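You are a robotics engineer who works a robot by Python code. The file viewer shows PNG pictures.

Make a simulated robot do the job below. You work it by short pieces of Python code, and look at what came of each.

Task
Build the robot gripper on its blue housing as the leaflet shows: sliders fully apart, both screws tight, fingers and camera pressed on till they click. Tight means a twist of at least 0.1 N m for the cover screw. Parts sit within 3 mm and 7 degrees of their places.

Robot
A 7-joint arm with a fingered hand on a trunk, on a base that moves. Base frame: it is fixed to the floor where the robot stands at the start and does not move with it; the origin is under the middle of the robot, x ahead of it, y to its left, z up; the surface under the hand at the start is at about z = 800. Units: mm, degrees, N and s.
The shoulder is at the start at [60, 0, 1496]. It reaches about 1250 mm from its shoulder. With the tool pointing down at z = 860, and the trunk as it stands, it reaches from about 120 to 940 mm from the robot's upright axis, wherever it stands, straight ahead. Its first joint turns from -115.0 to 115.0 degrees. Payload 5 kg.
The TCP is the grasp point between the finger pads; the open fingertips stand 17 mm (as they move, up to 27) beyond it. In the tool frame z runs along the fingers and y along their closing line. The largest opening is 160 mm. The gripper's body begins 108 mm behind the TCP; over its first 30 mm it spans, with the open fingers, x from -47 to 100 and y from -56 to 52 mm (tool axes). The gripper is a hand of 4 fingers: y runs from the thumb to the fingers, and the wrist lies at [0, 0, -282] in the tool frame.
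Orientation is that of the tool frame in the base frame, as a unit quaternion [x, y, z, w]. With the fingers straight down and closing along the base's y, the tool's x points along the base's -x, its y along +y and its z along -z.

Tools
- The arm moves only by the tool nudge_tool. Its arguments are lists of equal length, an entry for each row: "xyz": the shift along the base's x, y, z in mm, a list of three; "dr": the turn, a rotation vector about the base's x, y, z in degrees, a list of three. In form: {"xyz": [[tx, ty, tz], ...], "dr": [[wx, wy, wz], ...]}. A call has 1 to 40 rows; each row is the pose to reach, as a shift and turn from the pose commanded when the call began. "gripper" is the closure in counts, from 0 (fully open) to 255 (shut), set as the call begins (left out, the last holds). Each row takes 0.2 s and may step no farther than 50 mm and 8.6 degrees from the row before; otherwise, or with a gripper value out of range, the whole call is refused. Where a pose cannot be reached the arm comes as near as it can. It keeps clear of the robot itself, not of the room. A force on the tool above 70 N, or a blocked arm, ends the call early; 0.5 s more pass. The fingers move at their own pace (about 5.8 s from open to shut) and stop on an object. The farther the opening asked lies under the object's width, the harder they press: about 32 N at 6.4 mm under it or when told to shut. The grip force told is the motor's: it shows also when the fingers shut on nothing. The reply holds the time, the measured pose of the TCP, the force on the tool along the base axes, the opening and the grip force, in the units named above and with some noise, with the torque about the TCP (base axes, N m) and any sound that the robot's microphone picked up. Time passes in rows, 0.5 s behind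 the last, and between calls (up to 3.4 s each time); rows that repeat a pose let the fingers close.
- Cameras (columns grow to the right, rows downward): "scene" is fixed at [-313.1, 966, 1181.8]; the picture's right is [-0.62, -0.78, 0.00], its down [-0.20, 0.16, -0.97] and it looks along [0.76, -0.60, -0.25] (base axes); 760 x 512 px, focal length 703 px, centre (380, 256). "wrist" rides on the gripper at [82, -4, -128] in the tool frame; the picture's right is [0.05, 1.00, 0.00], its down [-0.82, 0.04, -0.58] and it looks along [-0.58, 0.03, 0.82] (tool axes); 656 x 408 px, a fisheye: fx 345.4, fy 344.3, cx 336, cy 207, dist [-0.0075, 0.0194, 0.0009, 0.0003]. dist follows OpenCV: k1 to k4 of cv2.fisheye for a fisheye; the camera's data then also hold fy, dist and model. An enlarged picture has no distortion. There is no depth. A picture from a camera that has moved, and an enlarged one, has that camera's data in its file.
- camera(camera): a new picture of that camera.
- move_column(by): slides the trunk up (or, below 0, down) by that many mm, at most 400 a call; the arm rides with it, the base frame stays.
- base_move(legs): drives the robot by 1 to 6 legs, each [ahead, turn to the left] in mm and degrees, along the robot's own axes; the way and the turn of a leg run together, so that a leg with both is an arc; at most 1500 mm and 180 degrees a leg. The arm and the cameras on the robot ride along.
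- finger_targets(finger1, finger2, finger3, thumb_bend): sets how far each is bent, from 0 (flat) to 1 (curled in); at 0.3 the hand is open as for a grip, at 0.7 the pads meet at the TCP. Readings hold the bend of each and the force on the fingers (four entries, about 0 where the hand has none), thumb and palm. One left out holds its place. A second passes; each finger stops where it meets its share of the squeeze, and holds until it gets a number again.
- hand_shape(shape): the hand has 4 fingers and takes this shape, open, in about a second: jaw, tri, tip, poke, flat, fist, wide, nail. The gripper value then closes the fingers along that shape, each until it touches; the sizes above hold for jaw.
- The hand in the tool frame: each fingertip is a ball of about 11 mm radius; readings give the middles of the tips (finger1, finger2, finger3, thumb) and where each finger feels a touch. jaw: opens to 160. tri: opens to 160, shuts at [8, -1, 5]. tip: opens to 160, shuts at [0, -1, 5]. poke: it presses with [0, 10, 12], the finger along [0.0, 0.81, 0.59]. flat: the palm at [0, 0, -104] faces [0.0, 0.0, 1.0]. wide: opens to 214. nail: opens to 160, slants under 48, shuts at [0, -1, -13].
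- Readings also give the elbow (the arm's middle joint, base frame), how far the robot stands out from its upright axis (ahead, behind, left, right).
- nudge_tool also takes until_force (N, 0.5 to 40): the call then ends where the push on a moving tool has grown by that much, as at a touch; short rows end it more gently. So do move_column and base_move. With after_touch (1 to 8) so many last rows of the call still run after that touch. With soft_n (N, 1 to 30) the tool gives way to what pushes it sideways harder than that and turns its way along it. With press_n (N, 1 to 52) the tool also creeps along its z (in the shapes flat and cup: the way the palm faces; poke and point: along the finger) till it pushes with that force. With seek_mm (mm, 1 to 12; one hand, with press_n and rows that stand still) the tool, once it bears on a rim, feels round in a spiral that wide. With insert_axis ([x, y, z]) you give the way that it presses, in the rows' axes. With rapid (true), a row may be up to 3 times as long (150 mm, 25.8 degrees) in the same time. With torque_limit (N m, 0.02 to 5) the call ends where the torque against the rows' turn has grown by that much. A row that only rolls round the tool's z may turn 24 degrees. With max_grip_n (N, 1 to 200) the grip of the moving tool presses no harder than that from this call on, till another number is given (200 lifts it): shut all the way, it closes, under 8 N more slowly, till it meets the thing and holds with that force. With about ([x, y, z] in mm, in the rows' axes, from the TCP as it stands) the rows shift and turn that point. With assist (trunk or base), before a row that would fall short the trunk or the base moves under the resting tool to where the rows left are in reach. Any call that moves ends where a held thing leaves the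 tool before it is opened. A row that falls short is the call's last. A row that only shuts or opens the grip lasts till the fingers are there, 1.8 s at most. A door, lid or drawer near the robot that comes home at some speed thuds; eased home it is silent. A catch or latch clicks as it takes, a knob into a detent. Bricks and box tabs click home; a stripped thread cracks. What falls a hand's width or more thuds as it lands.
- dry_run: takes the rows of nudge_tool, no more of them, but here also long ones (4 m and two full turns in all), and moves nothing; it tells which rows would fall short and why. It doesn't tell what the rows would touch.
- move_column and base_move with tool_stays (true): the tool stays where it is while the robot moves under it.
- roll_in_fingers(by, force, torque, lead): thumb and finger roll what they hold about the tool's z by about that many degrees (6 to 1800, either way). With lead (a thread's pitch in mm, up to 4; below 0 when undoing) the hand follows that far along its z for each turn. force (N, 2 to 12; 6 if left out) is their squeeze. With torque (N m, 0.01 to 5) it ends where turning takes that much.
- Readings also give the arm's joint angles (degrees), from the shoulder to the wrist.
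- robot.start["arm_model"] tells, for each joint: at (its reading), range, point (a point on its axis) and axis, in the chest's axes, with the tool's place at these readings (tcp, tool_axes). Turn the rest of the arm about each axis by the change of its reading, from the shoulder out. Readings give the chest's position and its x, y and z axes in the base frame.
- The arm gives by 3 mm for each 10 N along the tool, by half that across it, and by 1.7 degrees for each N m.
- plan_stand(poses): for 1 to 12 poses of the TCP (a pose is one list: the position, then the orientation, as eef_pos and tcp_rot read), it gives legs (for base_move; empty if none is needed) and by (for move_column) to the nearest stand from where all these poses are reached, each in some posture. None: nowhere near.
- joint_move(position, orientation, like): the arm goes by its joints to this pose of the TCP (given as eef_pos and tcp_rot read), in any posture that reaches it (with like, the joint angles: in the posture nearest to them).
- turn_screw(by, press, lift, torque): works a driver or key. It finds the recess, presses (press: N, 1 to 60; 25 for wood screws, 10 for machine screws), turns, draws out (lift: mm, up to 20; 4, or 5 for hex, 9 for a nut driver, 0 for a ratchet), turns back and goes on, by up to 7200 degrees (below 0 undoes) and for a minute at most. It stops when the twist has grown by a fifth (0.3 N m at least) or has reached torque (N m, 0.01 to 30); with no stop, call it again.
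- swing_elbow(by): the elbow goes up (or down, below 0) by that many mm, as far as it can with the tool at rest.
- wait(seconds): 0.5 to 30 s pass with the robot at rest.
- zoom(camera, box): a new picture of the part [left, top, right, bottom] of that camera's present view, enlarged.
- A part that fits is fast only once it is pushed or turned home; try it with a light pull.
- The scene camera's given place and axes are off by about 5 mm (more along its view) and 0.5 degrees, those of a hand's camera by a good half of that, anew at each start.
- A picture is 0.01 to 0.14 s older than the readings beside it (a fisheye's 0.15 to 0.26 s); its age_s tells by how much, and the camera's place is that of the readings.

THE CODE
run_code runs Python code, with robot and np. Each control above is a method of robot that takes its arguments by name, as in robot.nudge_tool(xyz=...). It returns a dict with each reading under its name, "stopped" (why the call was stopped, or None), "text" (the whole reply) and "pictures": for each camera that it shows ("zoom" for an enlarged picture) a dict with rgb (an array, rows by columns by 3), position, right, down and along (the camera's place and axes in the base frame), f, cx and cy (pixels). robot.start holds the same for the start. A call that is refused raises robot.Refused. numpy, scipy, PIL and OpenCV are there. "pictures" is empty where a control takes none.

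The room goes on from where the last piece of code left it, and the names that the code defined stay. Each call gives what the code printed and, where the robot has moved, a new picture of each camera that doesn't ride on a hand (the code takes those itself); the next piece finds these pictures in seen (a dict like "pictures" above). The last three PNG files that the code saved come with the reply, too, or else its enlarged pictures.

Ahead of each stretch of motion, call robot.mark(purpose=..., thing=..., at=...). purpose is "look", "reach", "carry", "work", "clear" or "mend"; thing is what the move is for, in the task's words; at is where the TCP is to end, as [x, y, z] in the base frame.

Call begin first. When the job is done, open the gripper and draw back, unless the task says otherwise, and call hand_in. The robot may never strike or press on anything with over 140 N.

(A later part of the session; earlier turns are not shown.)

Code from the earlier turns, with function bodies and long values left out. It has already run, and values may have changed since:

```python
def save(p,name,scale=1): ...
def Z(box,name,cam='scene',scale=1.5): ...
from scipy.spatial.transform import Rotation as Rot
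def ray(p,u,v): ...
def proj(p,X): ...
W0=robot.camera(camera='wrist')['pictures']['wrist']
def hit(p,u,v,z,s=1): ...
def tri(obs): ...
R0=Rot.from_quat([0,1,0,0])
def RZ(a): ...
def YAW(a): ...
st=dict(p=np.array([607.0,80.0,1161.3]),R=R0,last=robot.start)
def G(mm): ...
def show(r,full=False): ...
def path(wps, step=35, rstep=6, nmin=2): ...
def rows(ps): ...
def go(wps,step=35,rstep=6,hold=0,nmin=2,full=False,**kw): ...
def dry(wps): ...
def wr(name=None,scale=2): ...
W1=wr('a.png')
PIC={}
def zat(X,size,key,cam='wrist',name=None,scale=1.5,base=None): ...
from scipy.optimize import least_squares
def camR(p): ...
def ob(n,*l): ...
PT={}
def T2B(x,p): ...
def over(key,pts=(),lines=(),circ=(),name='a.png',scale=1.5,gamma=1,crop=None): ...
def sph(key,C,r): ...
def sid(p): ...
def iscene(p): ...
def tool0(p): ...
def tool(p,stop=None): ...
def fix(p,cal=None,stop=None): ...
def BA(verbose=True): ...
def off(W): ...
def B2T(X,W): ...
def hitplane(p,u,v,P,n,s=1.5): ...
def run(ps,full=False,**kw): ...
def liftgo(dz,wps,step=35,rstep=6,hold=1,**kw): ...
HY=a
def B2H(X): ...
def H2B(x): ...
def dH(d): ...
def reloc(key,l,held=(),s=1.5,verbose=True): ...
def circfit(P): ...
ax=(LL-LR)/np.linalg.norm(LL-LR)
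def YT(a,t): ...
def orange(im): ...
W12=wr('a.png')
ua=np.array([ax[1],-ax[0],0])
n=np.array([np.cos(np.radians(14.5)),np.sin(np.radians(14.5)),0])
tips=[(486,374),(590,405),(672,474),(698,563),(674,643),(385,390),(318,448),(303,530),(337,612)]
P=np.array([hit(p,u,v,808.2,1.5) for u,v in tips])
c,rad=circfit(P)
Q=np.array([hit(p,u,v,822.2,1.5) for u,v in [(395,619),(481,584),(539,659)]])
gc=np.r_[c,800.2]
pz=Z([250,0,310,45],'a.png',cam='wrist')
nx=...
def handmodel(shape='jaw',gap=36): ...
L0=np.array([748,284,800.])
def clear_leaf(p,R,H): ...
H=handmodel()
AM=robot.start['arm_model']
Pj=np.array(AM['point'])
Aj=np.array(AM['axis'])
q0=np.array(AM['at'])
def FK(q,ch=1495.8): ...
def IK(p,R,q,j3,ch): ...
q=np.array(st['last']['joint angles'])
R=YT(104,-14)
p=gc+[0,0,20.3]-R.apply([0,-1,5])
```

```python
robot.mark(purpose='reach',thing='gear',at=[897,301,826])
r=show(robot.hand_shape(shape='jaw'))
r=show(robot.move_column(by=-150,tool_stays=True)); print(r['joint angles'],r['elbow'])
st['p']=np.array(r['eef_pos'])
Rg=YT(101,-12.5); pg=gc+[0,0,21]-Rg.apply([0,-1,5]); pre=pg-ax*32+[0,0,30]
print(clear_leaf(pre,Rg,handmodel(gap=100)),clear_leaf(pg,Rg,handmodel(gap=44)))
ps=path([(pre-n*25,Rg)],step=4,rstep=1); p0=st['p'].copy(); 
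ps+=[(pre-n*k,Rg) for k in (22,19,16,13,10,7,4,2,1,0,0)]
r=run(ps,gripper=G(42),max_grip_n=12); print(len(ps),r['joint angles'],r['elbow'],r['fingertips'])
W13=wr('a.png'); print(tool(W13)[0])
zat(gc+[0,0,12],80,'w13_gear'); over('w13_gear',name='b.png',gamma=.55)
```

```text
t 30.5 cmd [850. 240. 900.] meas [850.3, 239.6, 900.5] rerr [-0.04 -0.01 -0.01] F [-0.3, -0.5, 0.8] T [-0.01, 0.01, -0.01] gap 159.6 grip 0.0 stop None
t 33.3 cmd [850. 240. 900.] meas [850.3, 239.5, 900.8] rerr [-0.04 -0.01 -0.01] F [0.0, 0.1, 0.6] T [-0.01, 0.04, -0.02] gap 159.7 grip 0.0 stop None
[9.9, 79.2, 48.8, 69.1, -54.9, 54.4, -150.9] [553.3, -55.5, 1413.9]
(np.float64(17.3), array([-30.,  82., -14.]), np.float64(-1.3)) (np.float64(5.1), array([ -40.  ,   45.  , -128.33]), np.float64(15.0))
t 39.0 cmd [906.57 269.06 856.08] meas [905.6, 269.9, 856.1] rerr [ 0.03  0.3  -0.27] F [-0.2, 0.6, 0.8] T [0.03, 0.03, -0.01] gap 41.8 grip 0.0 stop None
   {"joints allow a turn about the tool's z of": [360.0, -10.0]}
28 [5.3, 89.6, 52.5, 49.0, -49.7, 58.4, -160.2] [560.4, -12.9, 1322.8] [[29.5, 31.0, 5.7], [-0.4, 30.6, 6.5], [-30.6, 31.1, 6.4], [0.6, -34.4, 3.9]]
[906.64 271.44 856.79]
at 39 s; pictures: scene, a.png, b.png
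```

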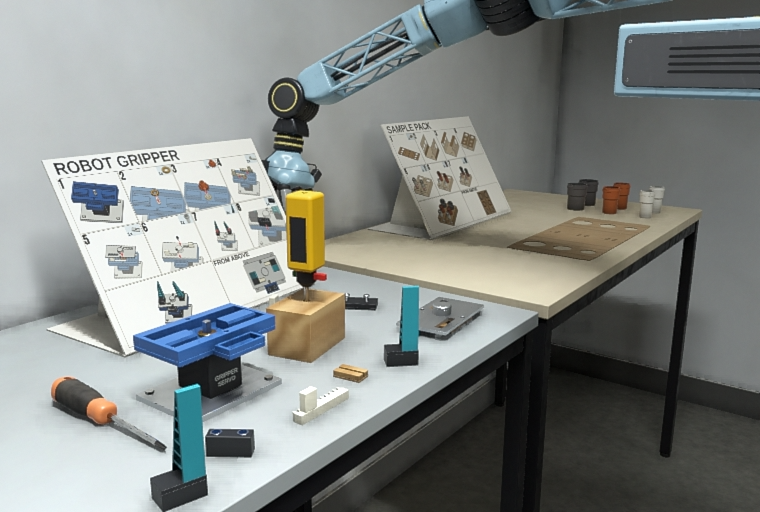

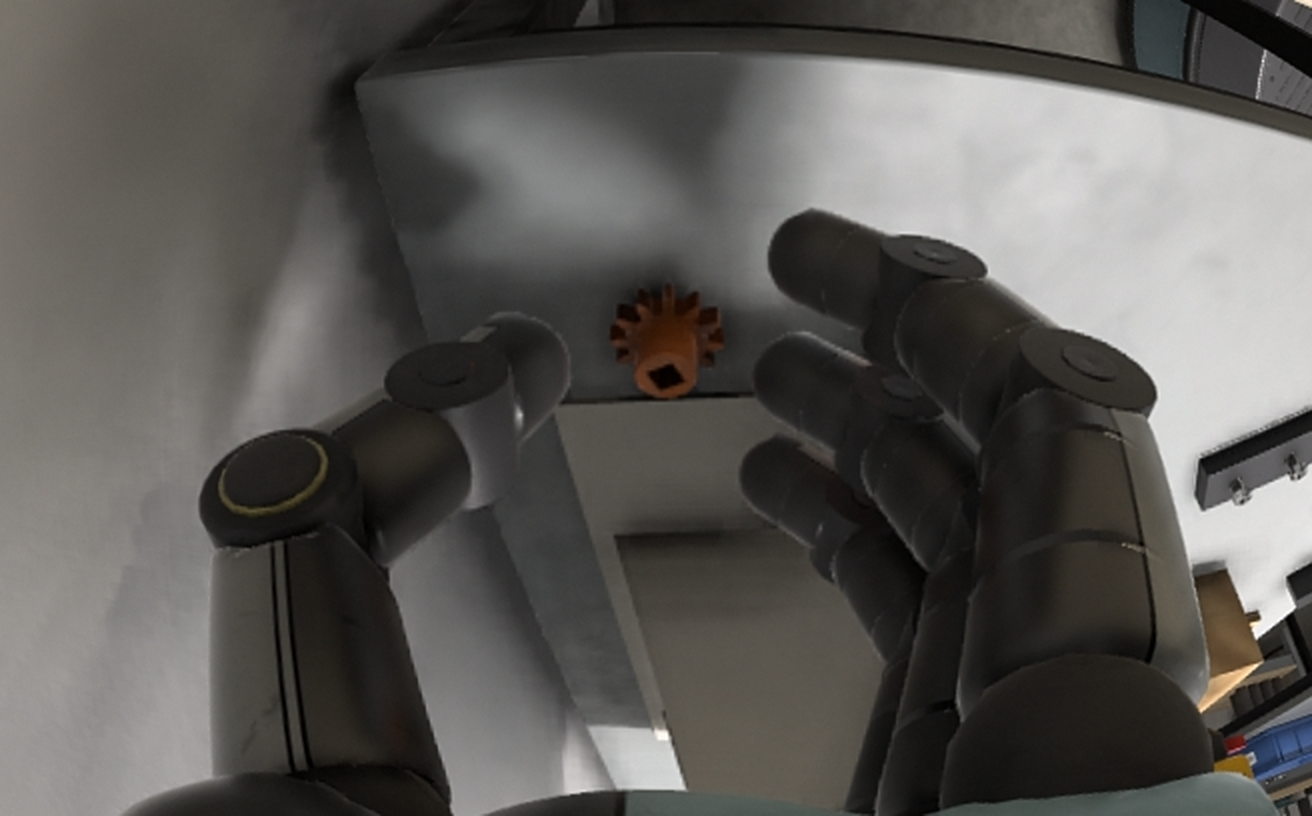

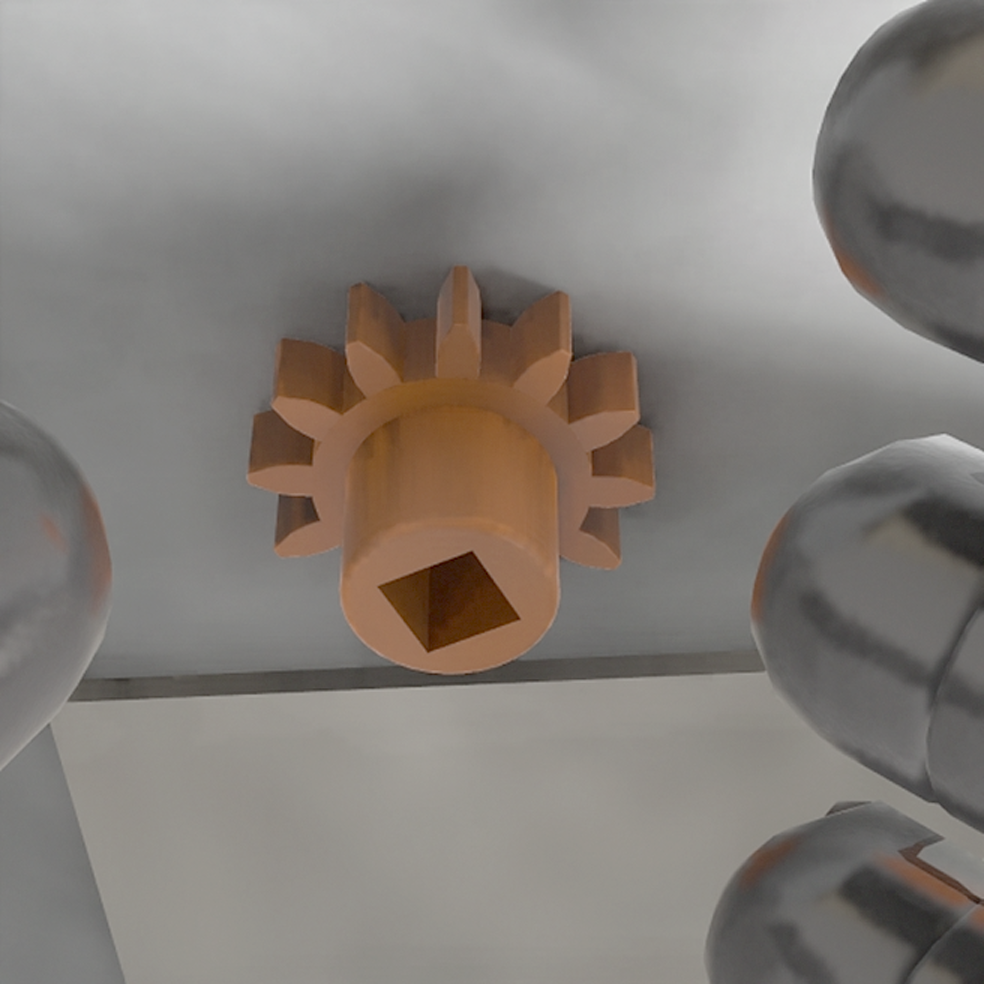

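```python
def fitpose(obs,p0,R0_,free=(1,1,1,1,1,1),s=1.5,prior=None):
    # obs: (key, model point, u, v)
    F={k:fix(k) for k,_,_,_ in obs}; rays=[ray(F[k],u/s,v/s) for k,_,u,v in obs]; M=np.array([m for _,m,_,_ in obs],float); fr=np.array(free,bool)
    O=np.array([a for a,b in rays]); D=np.array([b for a,b in rays])
    def pose(y):
        x=np.zeros(6); x[fr]=y; return np.array(p0)+x[:3],Rot.from_rotvec(x[3:],degrees=True)*R0_,x
    def res(y):
        p,R,x=pose(y); w=p+R.apply(M)-O; e=(w-D*np.sum(w*D,1)[:,None]).ravel()
        return e if prior is None else np.r_[e,x/np.array(prior)*.12]
    q=least_squares(res,np.zeros(fr.sum())); p,R,_=pose(q.x)
    return p,R,np.linalg.norm(q.fun[:3*len(M)].reshape(-1,3),axis=1)
def gt(a,z=8): return [17.25*np.cos(np.radians(a)),17.25*np.sin(np.radians(a)),z]
def gs(a): return [6.1*np.cos(np.radians(a)),6.1*np.sin(np.radians(a)),22]
k='w13_gear'  # model angle 0 = a face normal of the square (41.6 deg in the base)
obs=[(k,gt(-120),459,324),(k,gt(-150),564,349),(k,gt(-180),635,413),(k,gt(-210),654,494),(k,gt(-240),617,566),(k,gt(-90),352,343),(k,gt(-60),275,401),(k,gt(-30),248,479),(k,gt(0),278,554),(k,gt(-120,0),460,267),(k,gt(-150,0),563,291),(k,gt(-90,0),354,285),(k,gs(-45),378,586),(k,gs(-135),472,551),(k,gs(135),521,618),(k,gs(45),428,653)]
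gp,gR,e=fitpose(obs,gc,RZ(41.6),(1,1,1,0,0,1),prior=[3,3,.7,1,1,5]); print(gp,gR.as_rotvec(degrees=True),e)
print([((hit(fix(k),u,v,800.2,1.5)-L0)@ax).round(1) for u,v in [(80,681),(755,652)]])
pg=gp+[0,0,20.9]-Rg.apply([0.2,-1,5])+off(W13); print(pg)
r=go([(pg-ax*6+[0,0,9],Rg),(pg,Rg)],step=4.5,until_force=2.5,gripper=G(32)); print(r['finger forces'],r['fingertips'],r['joint angles'])
W14=wr('a.png'); print(tool(W14)[0])
zat(gc+[0,0,14],75,'w14_gear'); over('w14_gear',name='b.png',gamma=.55,pts=[T2B([0.2,-1,5],W14)+[0,0,1.1]])
```

```text
[899.05 301.61 800.89] [ 0.    0.   41.43] [0.1  0.23 0.14 0.09 0.06 0.12 0.11 0.09 0.03 0.21 0.04 0.15 0.06 0.11 0.02 0.11]
[np.float64(1.9), np.float64(1.9)]
[898.17 298.16 826.01]
t 42.2 cmd [897.8 298.6 825.9] meas [897.8, 298.6, 825.9] rerr [-0.13  0.28 -0.27] F [0.4, 0.5, 1.0] T [-0.05, 0.02, 0.0] gap 32.9 grip 0.0 stop stopped in row 12: the force on the tool changed by as much as was asked; the commanded pose now lies on the row's line, as far along as the tool got
   {'touch': [[37.6, 25.4, 17.8], None, None, None], "joints allow a turn about the tool's z of": [360.0, -10.0], 'stopped in row 12': "the force on the tool changed by as much as was asked; the commanded pose now lies on the row's line, as far along as the tool got"}
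[1.0, 0.0, 0.0, 0.0, 0.0, 0.1] [[29.8, 26.5, 6.0], [-0.2, 25.7, 6.4], [-29.8, 26.9, 7.6], [0.0, -29.0, 2.8]] [2.3, 92.0, 51.8, 46.3, -49.7, 57.2, -159.6]
[899.07 299.28 825.7 ]
at 42 s; pictures: scene, a.png, b.png
```

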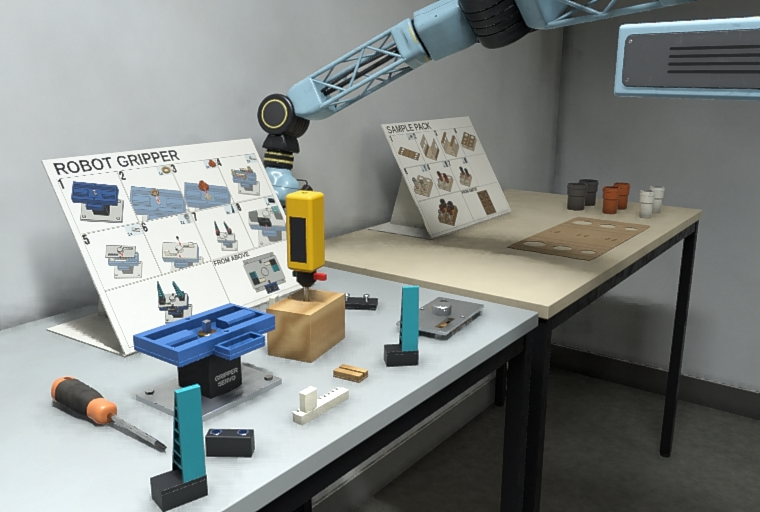

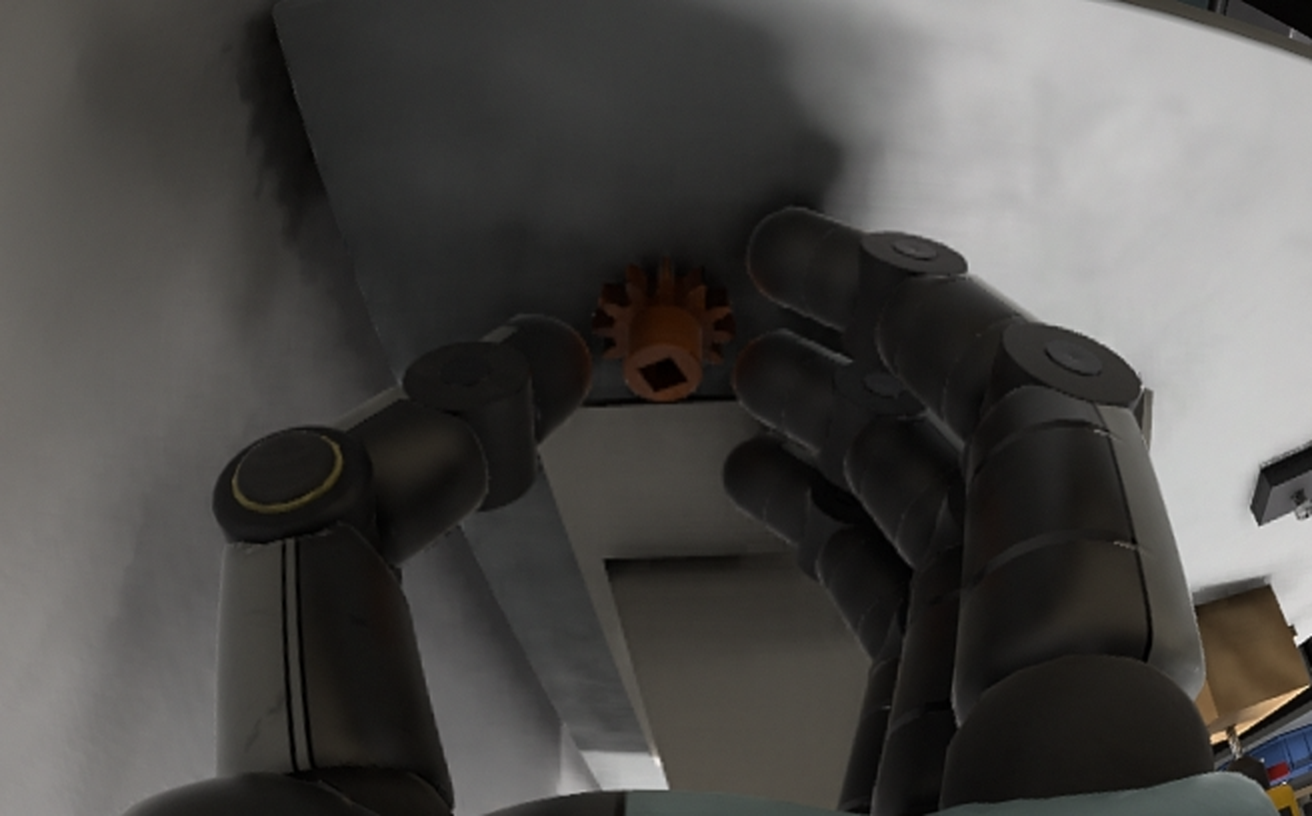

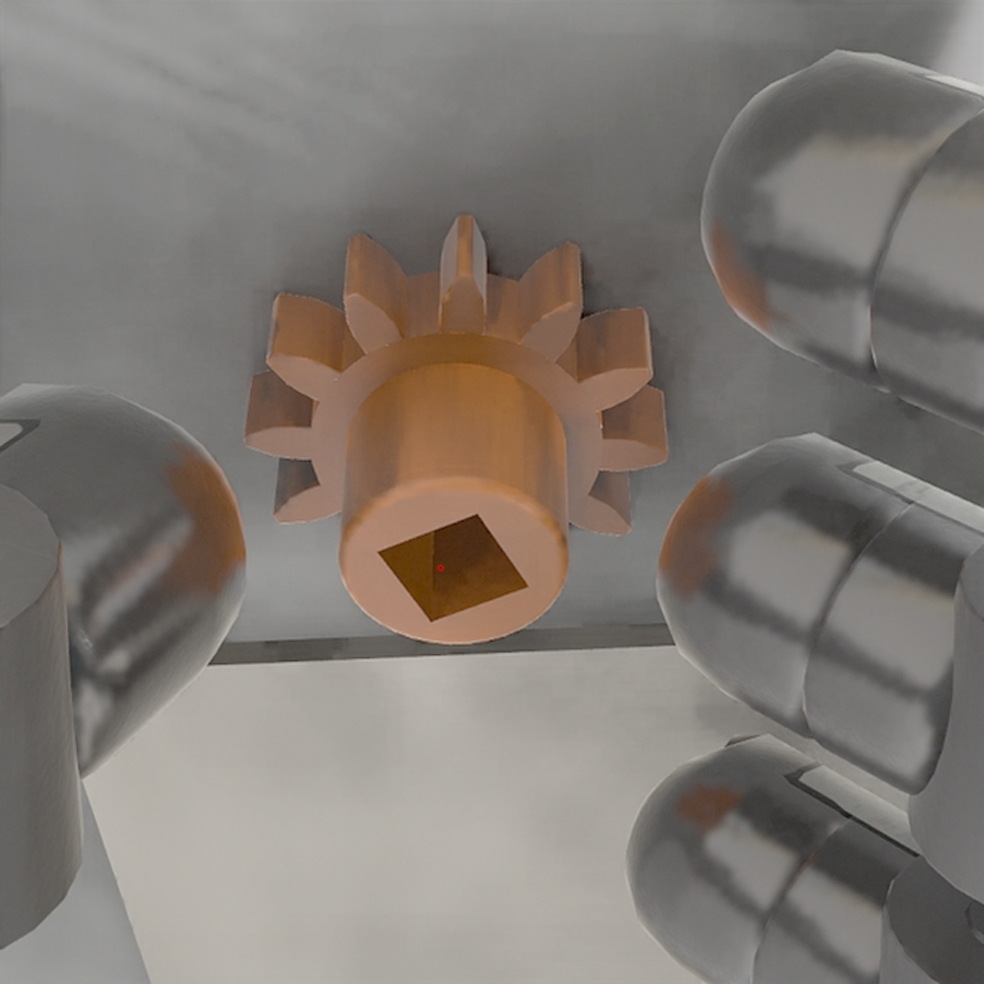

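```python
r=run([(st['p']+[0,0,0.3],st['R'])]*2,gripper=255,max_grip_n=12); print(r['finger forces'],r['fingertips'])
W15=wr(); print(tool(W15)[0])
zat(gc+[0,0,14],75,'w15_gear'); over('w15_gear',name='b.png',gamma=.55)
```

```text
t 44.6 cmd [897.8 298.6 826.2] meas [898.3, 297.9, 826.9] rerr [-0.13  0.28 -0.27] F [-0.2, 0.2, 1.0] T [0.02, 0.06, 0.02] gap 9.4 grip 11.8 stop None
   {'touch': [None, [1.0, 12.8, 8.7], None, [-0.3, -7.0, 4.3]], "joints allow a turn about the tool's z of": [360.0, -10.0]}
[0.0, 7.1, 0.0, 0.1, 6.6, 0.0] [[30.1, 4.0, 4.1], [-0.3, 20.0, 5.8], [-30.2, 4.1, 4.3], [-0.1, -16.8, 2.8]]
[899.12 299.06 826.02]
at 45 s; pictures: scene, b.png
```

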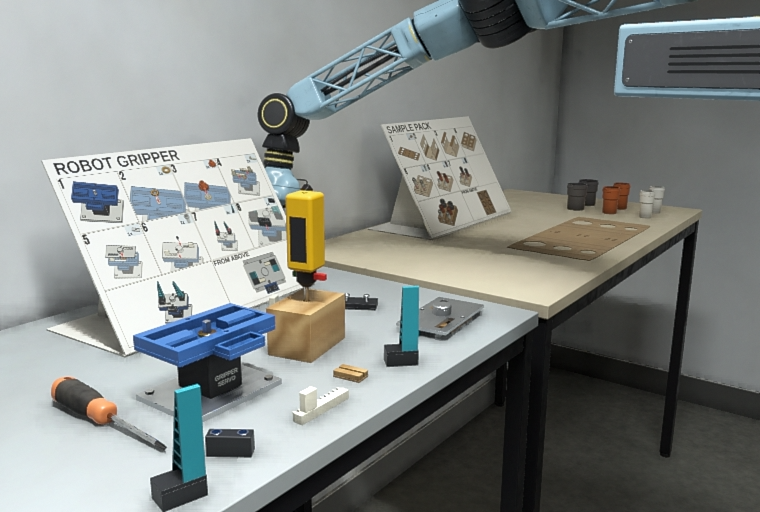

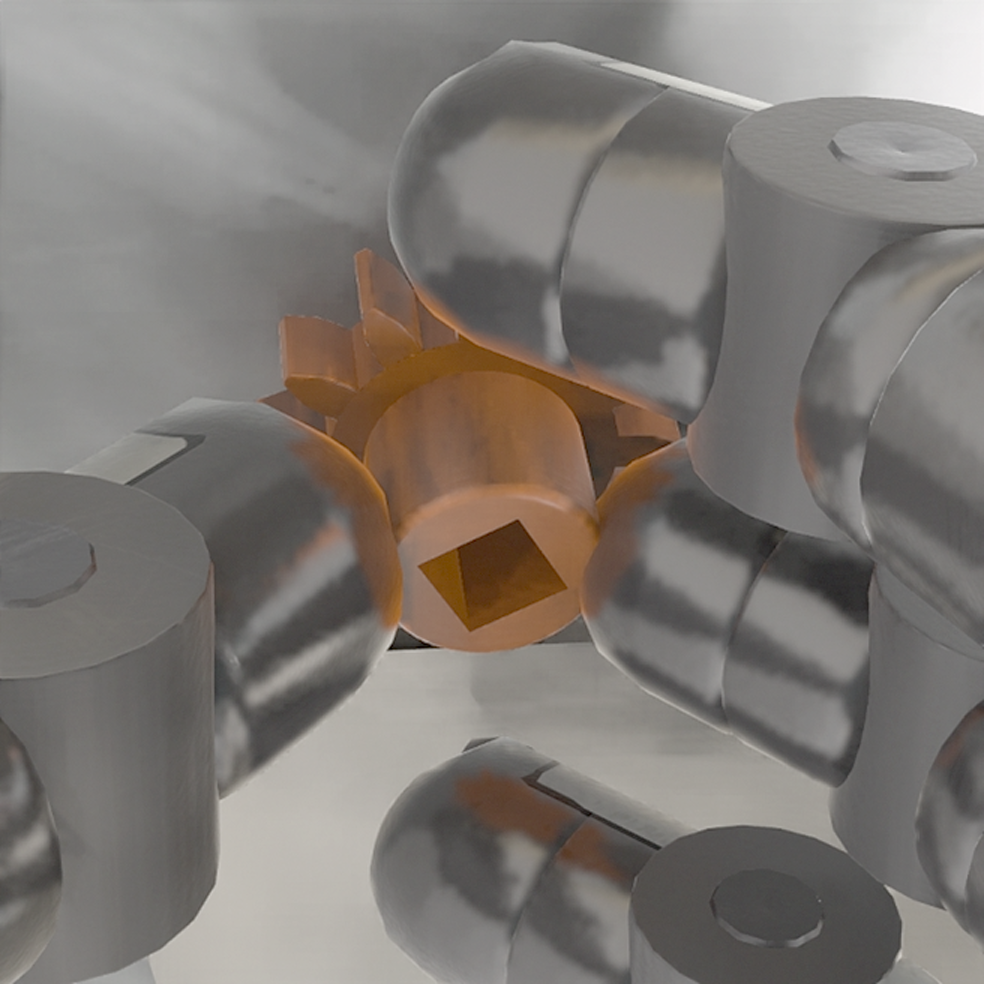

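```python
k='w15_gear'
obs=[(k,gt(-90),369,310),(k,gt(-90,0),362,249),(k,gt(-60),288,378),(k,gt(-60,0),282,317),(k,gs(-45),418,566),(k,gs(-135),518,519),(k,gs(135),567,587),(k,gs(45),470,632)]
gp,gR,e=fitpose(obs,gp,RZ(41.6),prior=[5,5,3,20,20,20]); print(gp,gR.as_euler('ZYX',degrees=True),e)
t,R=tool(W15); print('top',B2T(gp+gR.apply([0,0,22]),W15),'axis',R.inv().apply(gR.apply([0,0,1])))
def gearlines(gp,gR):
    a=np.radians(np.arange(0,361,10)); L=[]
    for r_,z in ((9,22),(9,8)): L.append(gp+gR.apply(np.c_[r_*np.cos(a),r_*np.sin(a),z+0*a]))
    L.append(gp+gR.apply([gs(45+90*i) for i in range(5)]))
    for i in range(12): L.append(gp+gR.apply([gt(30*i,0),gt(30*i,8)]))
    return L
over(k,lines=gearlines(gp,gR),name='a.png',gamma=.55)
```

```text
[898.45 299.71 801.39] [41.12 -6.06 -2.84] [0.04 0.04 0.11 0.05 0.09 0.05 0.09 0.07]
top [0.08 3.07 2.85] axis [-0.2   0.12 -0.97]
at 45 s; pictures: a.png
```

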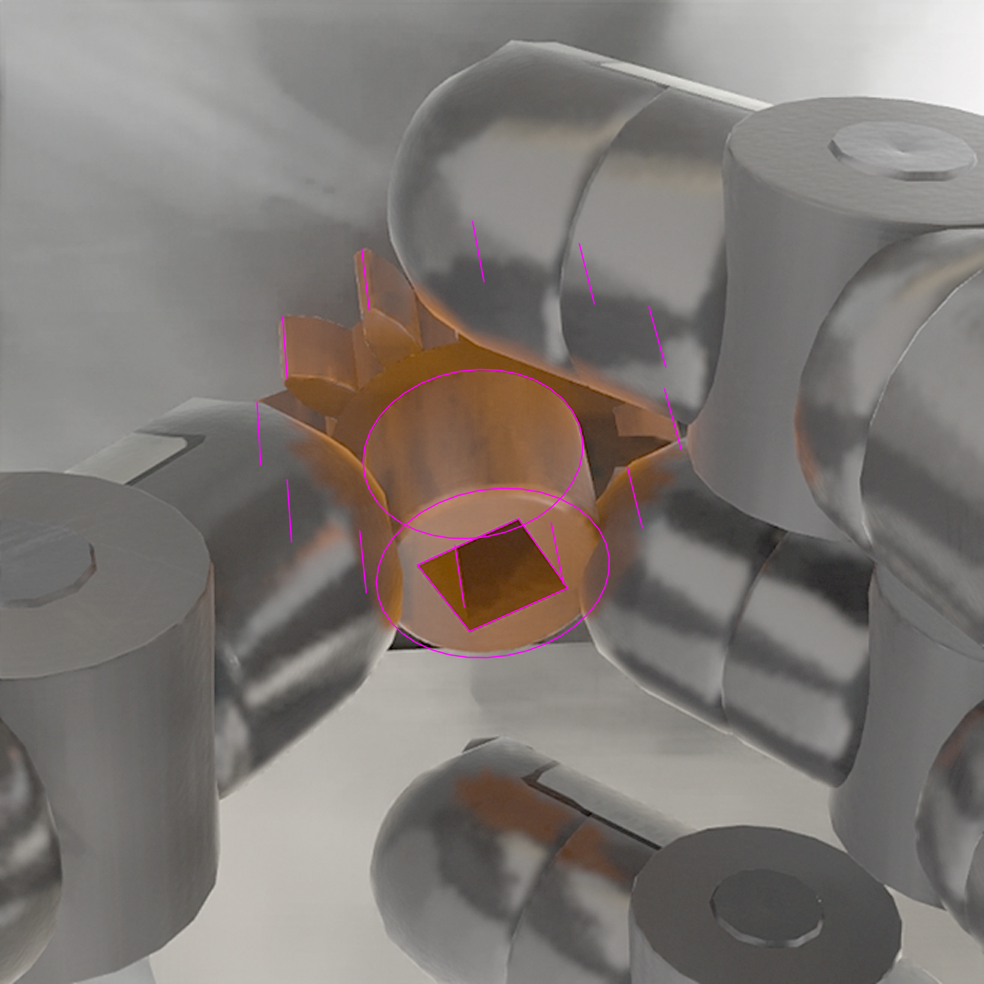

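```python
def inhand(p,R,W):
    t,Rt=tool(W); return Rt.inv().apply(p-t),Rt.inv()*R
def toolfor(p,R,ih):
    Rt=R*ih[1].inv(); return np.array(p)-Rt.apply(ih[0]),Rt
ihg=inhand(gp,gR,W15)
pt,Rt=toolfor(H2B([0,0,35]),RZ(HY-90),ihg); print(pt,(Rt*R0.inv()).as_euler('ZYX',degrees=True))
pt=pt+[-2,0,0]
wps=[(np.array([880,235,900.]),YT(95,-10)),([760,260,1050],YT(65,-8)),([620,380,1090],YT(35,-8)),([490,560,1085],YT(0,-10)),(pt+[0,0,70],Rt),(pt,Rt)]
dry(wps)
robot.mark(purpose='carry',thing='gear',at=[445,635,912])
p0=st['p'].copy(); R_=st['R']; pre=[(p0-ax*b+[0,0,z],R_) for b,z in ((1,3),(4,7),(10,12),(18,19),(30,28))]
st['p']=pre[-1][0]; ps=path(wps,36,6); st['p']=p0; print(len(pre+ps))
r=run(pre+ps+[ps[-1]]); print(r['finger forces'],r['fingertips'],r['joint angles'])
W16=wr('a.png'); print(tool(W16)[0])
zat(T2B([3,0,15],W16),80,'w16_gear'); over('w16_gear',name='b.png',gamma=.6)
zat(H2B([0,0,25]),130,'s16_gear',cam='scene'); over('s16_gear',name='c.png',gamma=.7)
```

```text
[445.78 631.25 948.36] [-16.7  -11.74   7.27]
every row is in reach
fingertips at the last pose, as now bent (base frame): [[417.0, 643.0, 939.0], [450.0, 650.0, 946.0], [474.0, 626.0, 952.0], [440.0, 615.0, 944.0]]
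31
t 51.3 cmd [443.78 631.25 948.36] meas [442.7, 630.1, 949.0] rerr [-0.   -0.12  0.31] F [-0.4, 0.5, 1.1] T [0.02, -0.01, 0.01] gap 4.8 grip 12.2 stop None
   {'touch': [None, [-0.1, 10.4, 7.0], None, [-0.1, -7.2, 5.4]], "joints allow a turn about the tool's z of": [230.0, -210.0]}
[0.0, 8.2, 0.1, 0.1, 7.8, 0.0] [[30.3, 1.3, 2.4], [0.1, 19.4, 7.5], [-30.0, 1.3, 3.3], [-0.3, -16.5, 4.0]] [-57.2, 54.1, 7.3, 97.2, -40.9, 24.4, 23.6]
[444.37 631.5  949.85]
at 51 s; pictures: scene, a.png, b.png, c.png
```

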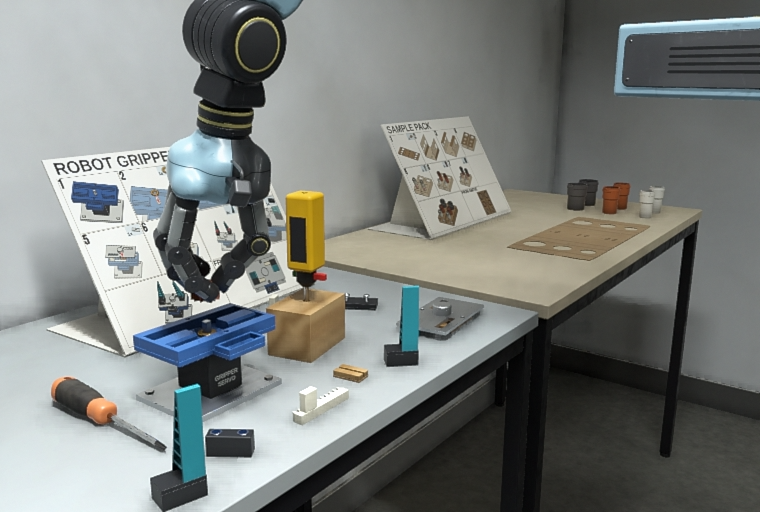

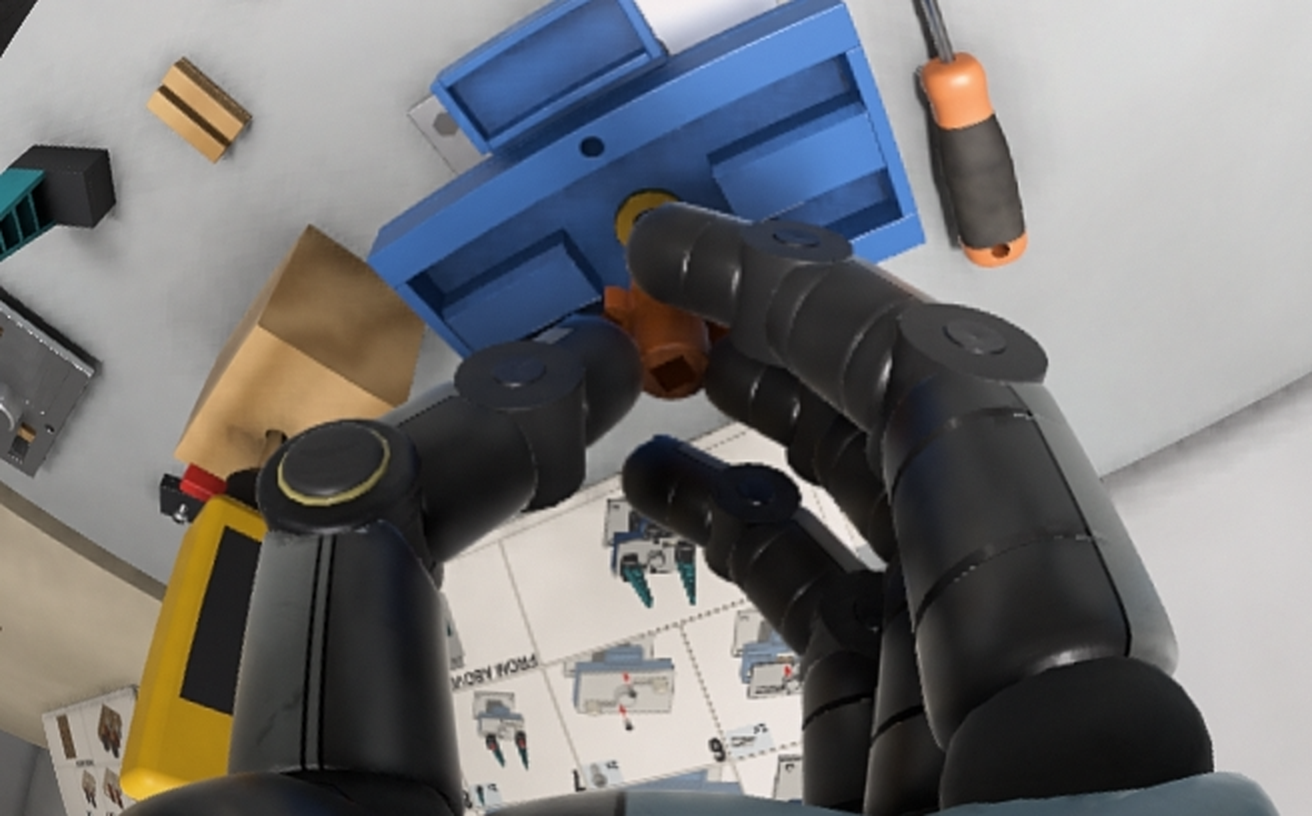

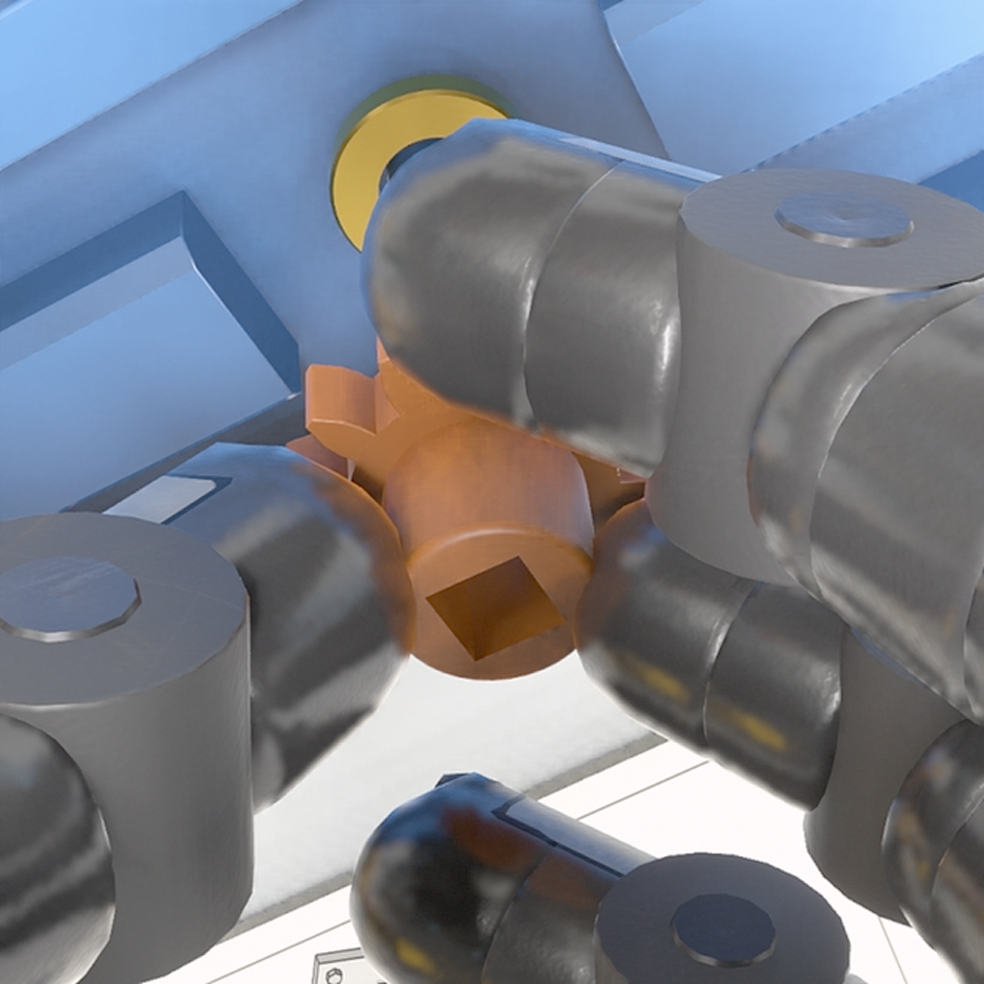

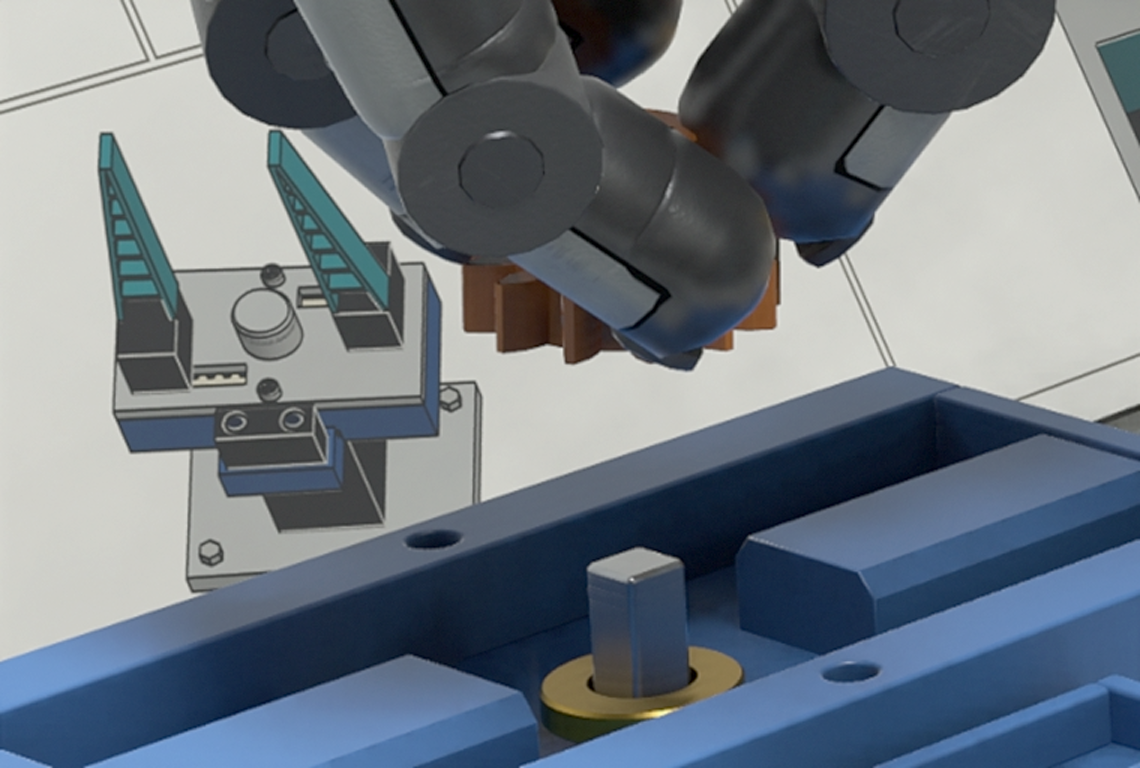

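```python
zat(H2B([-10,0,0]),170,'w16_h'); over('w16_h',name='a.png',gamma=.7,pts=[PT[n_] for n_ in ('h_near','h_nl','h_nr','blkR_n','blkL_n','pk_nr','blkR_f')])
zat(H2B([0,0,25]),90,'s16_gear',cam='scene'); 
t,R=tool(W16); gp=t+R.apply(ihg[0]); gR=R*ihg[1]
over('s16_gear',name='b.png',gamma=.6)
for a in range(-240,0,30): print(a,proj(fix('s16_gear'),gp+gR.apply([gt(a,0),gt(a,8)])).ravel()*1.5)
```

```text
-240 [426.03 250.98 419.17 151.94]
-210 [413.51 286.94 406.56 186.97]
-180 [463.08 316.03 456.2  215.33]
-150 [562.26 329.97 555.59 228.92]
-120 [683.52 324.66 677.16 223.75]
-90 [792.66 301.67 786.6  201.36]
-60 [859.71 267.67 853.88 168.24]
-30 [867.68 232.11 861.93 133.59]
at 51 s; pictures: a.png, b.png
```

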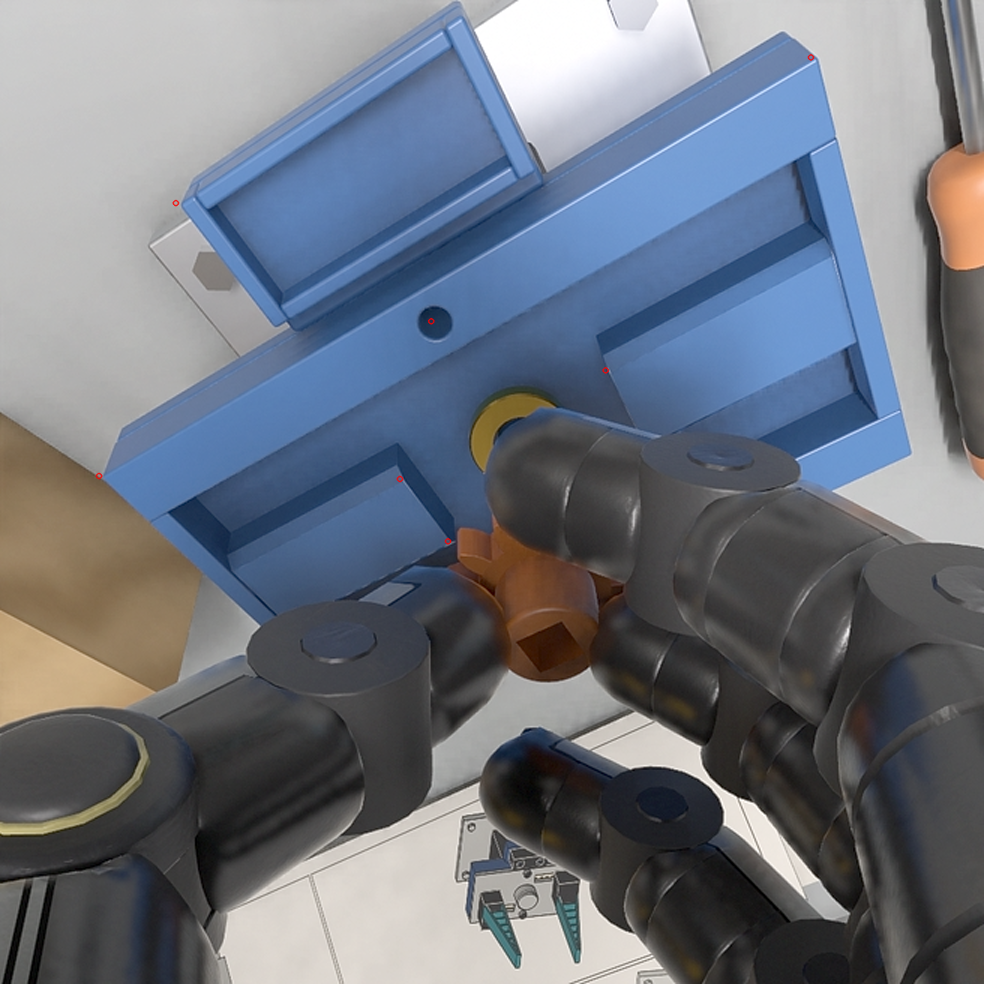

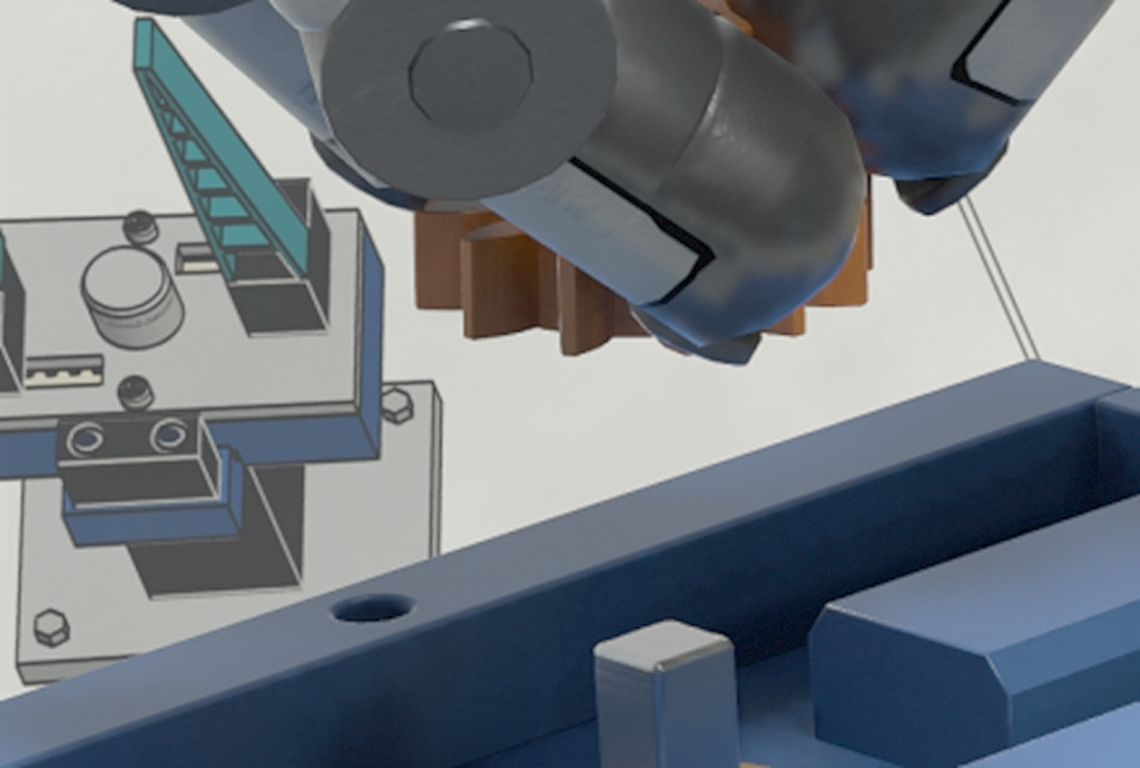

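```python
k='w16_h'
for n_,u,v in [('h_near',435,323),('h_nl',818,60),('h_nr',103,476),('blkR_n',404,480),('blkL_n',609,371),('pk_nr',181,203)]: ob(n_,(k,u,v,1.5))
ob('h_fl',(k,912,453,1.5),('pH',114,268,1.5)); ob('blkR_f',('w16_gear',293,396,1.5))
BA(['h_near','h_far','h_nl','h_nr','h_fl'])
HC=(PT['h_near']+PT['h_far'])/2; HY=np.degrees(np.arctan2(*(PT['h_nl']-PT['h_nr'])[[1,0]]))-90; print(HC,HY)
k='w16_gear';k2='s16_gear'
obs=[(k,gt(-60),308,424),(k,gt(-60,0),309,366),(k,gs(-45),426,599),(k,gs(-135),520,557),(k,gs(135),566,621),(k,gs(45),475,661),
(k2,gt(-210,0),418,307),(k2,gt(-180,0),470,337),(k2,gt(-180),465,237),(k2,gt(-150,0),570,353),(k2,gt(-90,0),799,333),(k2,gt(-60,0),866,302),(k2,gt(-30,0),873,267)]
gp,gR,e=fitpose(obs,gp,gR); print(B2H(gp),(RZ(-HY)*gR).as_euler('ZYX',degrees=True),e)
ihg=inhand(gp,gR,W16); print(ihg[0],ihg[1].apply([0,0,1]))
over(k,lines=gearlines(gp,gR),name='a.png',gamma=.55)
def cmdfor(p,R,W):
    t,Rt=tool(W); return np.array(p)+(st['p']-t), R*(Rt.inv()*st['R'])
pt,Rt=toolfor(H2B([0,0,7.5]),RZ(HY-90),ihg); print(pt,(Rt*R0.inv()).as_euler('ZYX',degrees=True))
print('finger1 rel',B2H(pt+Rt.apply([30,1.3,3])))
```

```text
cost 34.9 {'scene': array([-0.7 , -3.76, -6.  , -0.14, -0.25, -0.08]), 'wrist': array([ 1.59,  0.35,  0.02,  0.17,  0.06, -0.14])} sd [1.73 1.79 1.56 0.11 0.1  0.11 0.45 0.47 0.8  0.12 0.09 0.09]
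 stop [ 367.1  610.  1047.8] [ 0.79 -0.06  0.23  0.03  0.09 -0.08]
 stop [ 336.7  642.2 1056.7] [-0.15 -0.33 -0.27 -0.06  0.01  0.06]
h_near [413.12 625.3  888.94] [('pSh', 0.13), ('w1_hous', 0.08), ('w6_P', 0.08), ('s6_shaft', 0.03), ('w16_h', 0.1)]
h_far [481.9  643.81 888.96] [('w6_shaft', 0.01), ('s6_shaft', 0.05), ('pSh', 0.03)]
h_nl [387.74 695.93 888.97] [('pH', 0.49), ('w1_hous', 0.26), ('w6_L', 0.12), ('w16_h', 0.11)]
h_nr [426.36 551.62 888.9 ] [('pH', 0.32), ('w1_hous', 0.22), ('w2_bl', 0.1), ('w6_R', 0.14), ('w16_h', 0.07)]
h_fl [467.94 717.85 888.98] [('w16_h', 0.03), ('pH', 0.13)]
[447.51 634.56 888.95] 14.983448553399796
[-0.72 -0.03 33.99] [-89.11   1.75   0.59] [0.12 0.08 0.15 0.17 0.14 0.17 0.17 0.11 0.01 0.1  0.18 0.23 0.18]
[ 3.93  0.41 26.67] [-0.21  0.09 -0.97]
[444.92 632.29 923.19] [-16.89 -12.32   5.42]
finger1 rel [-26.63  14.97  25.04]
at 51 s; pictures: a.png
```

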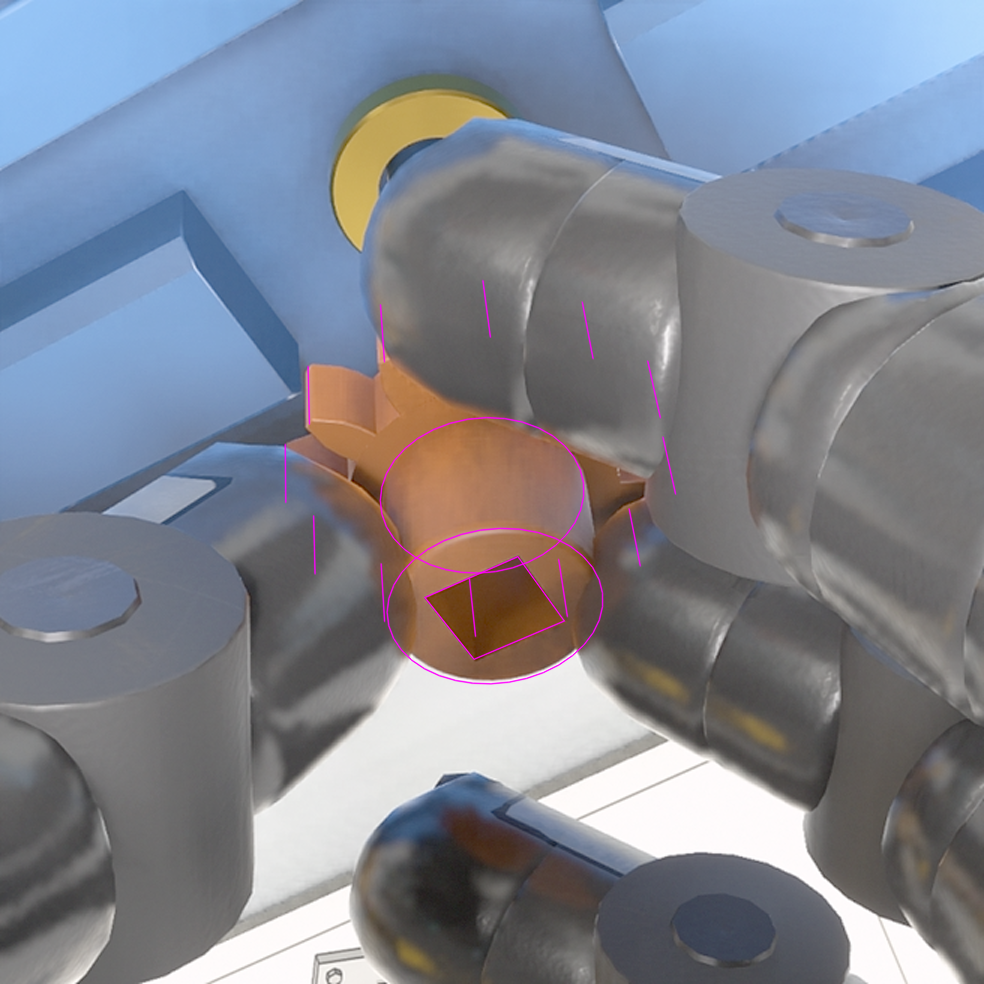

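```python
r=go([cmdfor(pt,Rt,W16)],step=8,hold=1)
W17=wr(); print(tool(W17)[0])
zat(H2B([-10,0,0]),160,'w17_h'); over('w17_h',name='a.png',gamma=.7)
zat(T2B([3,0,15],W17),80,'w17_gear'); over('w17_gear',name='b.png',gamma=.6)
zat(H2B([0,0,5]),90,'s17_gear',cam='scene'); over('s17_gear',name='c.png',gamma=.6,lines=gearlines(H2B([0,0,7.5]),RZ(HY-90))[3:])
```

```text
t 52.8 cmd [444.47 632.36 921.95] meas [444.5, 632.0, 923.5] rerr [ 0.09 -0.26  0.08] F [1.1, -1.0, -0.4] T [0.02, 0.04, 0.0] gap 4.8 grip 11.8 stop None
   {'touch': [None, [0.0, 11.1, 6.7], None, [0.1, -7.0, 4.3]], "joints allow a turn about the tool's z of": [230.0, -210.0]}
[446.61 632.17 923.29]
at 53 s; pictures: scene, a.png, b.png, c.png
```

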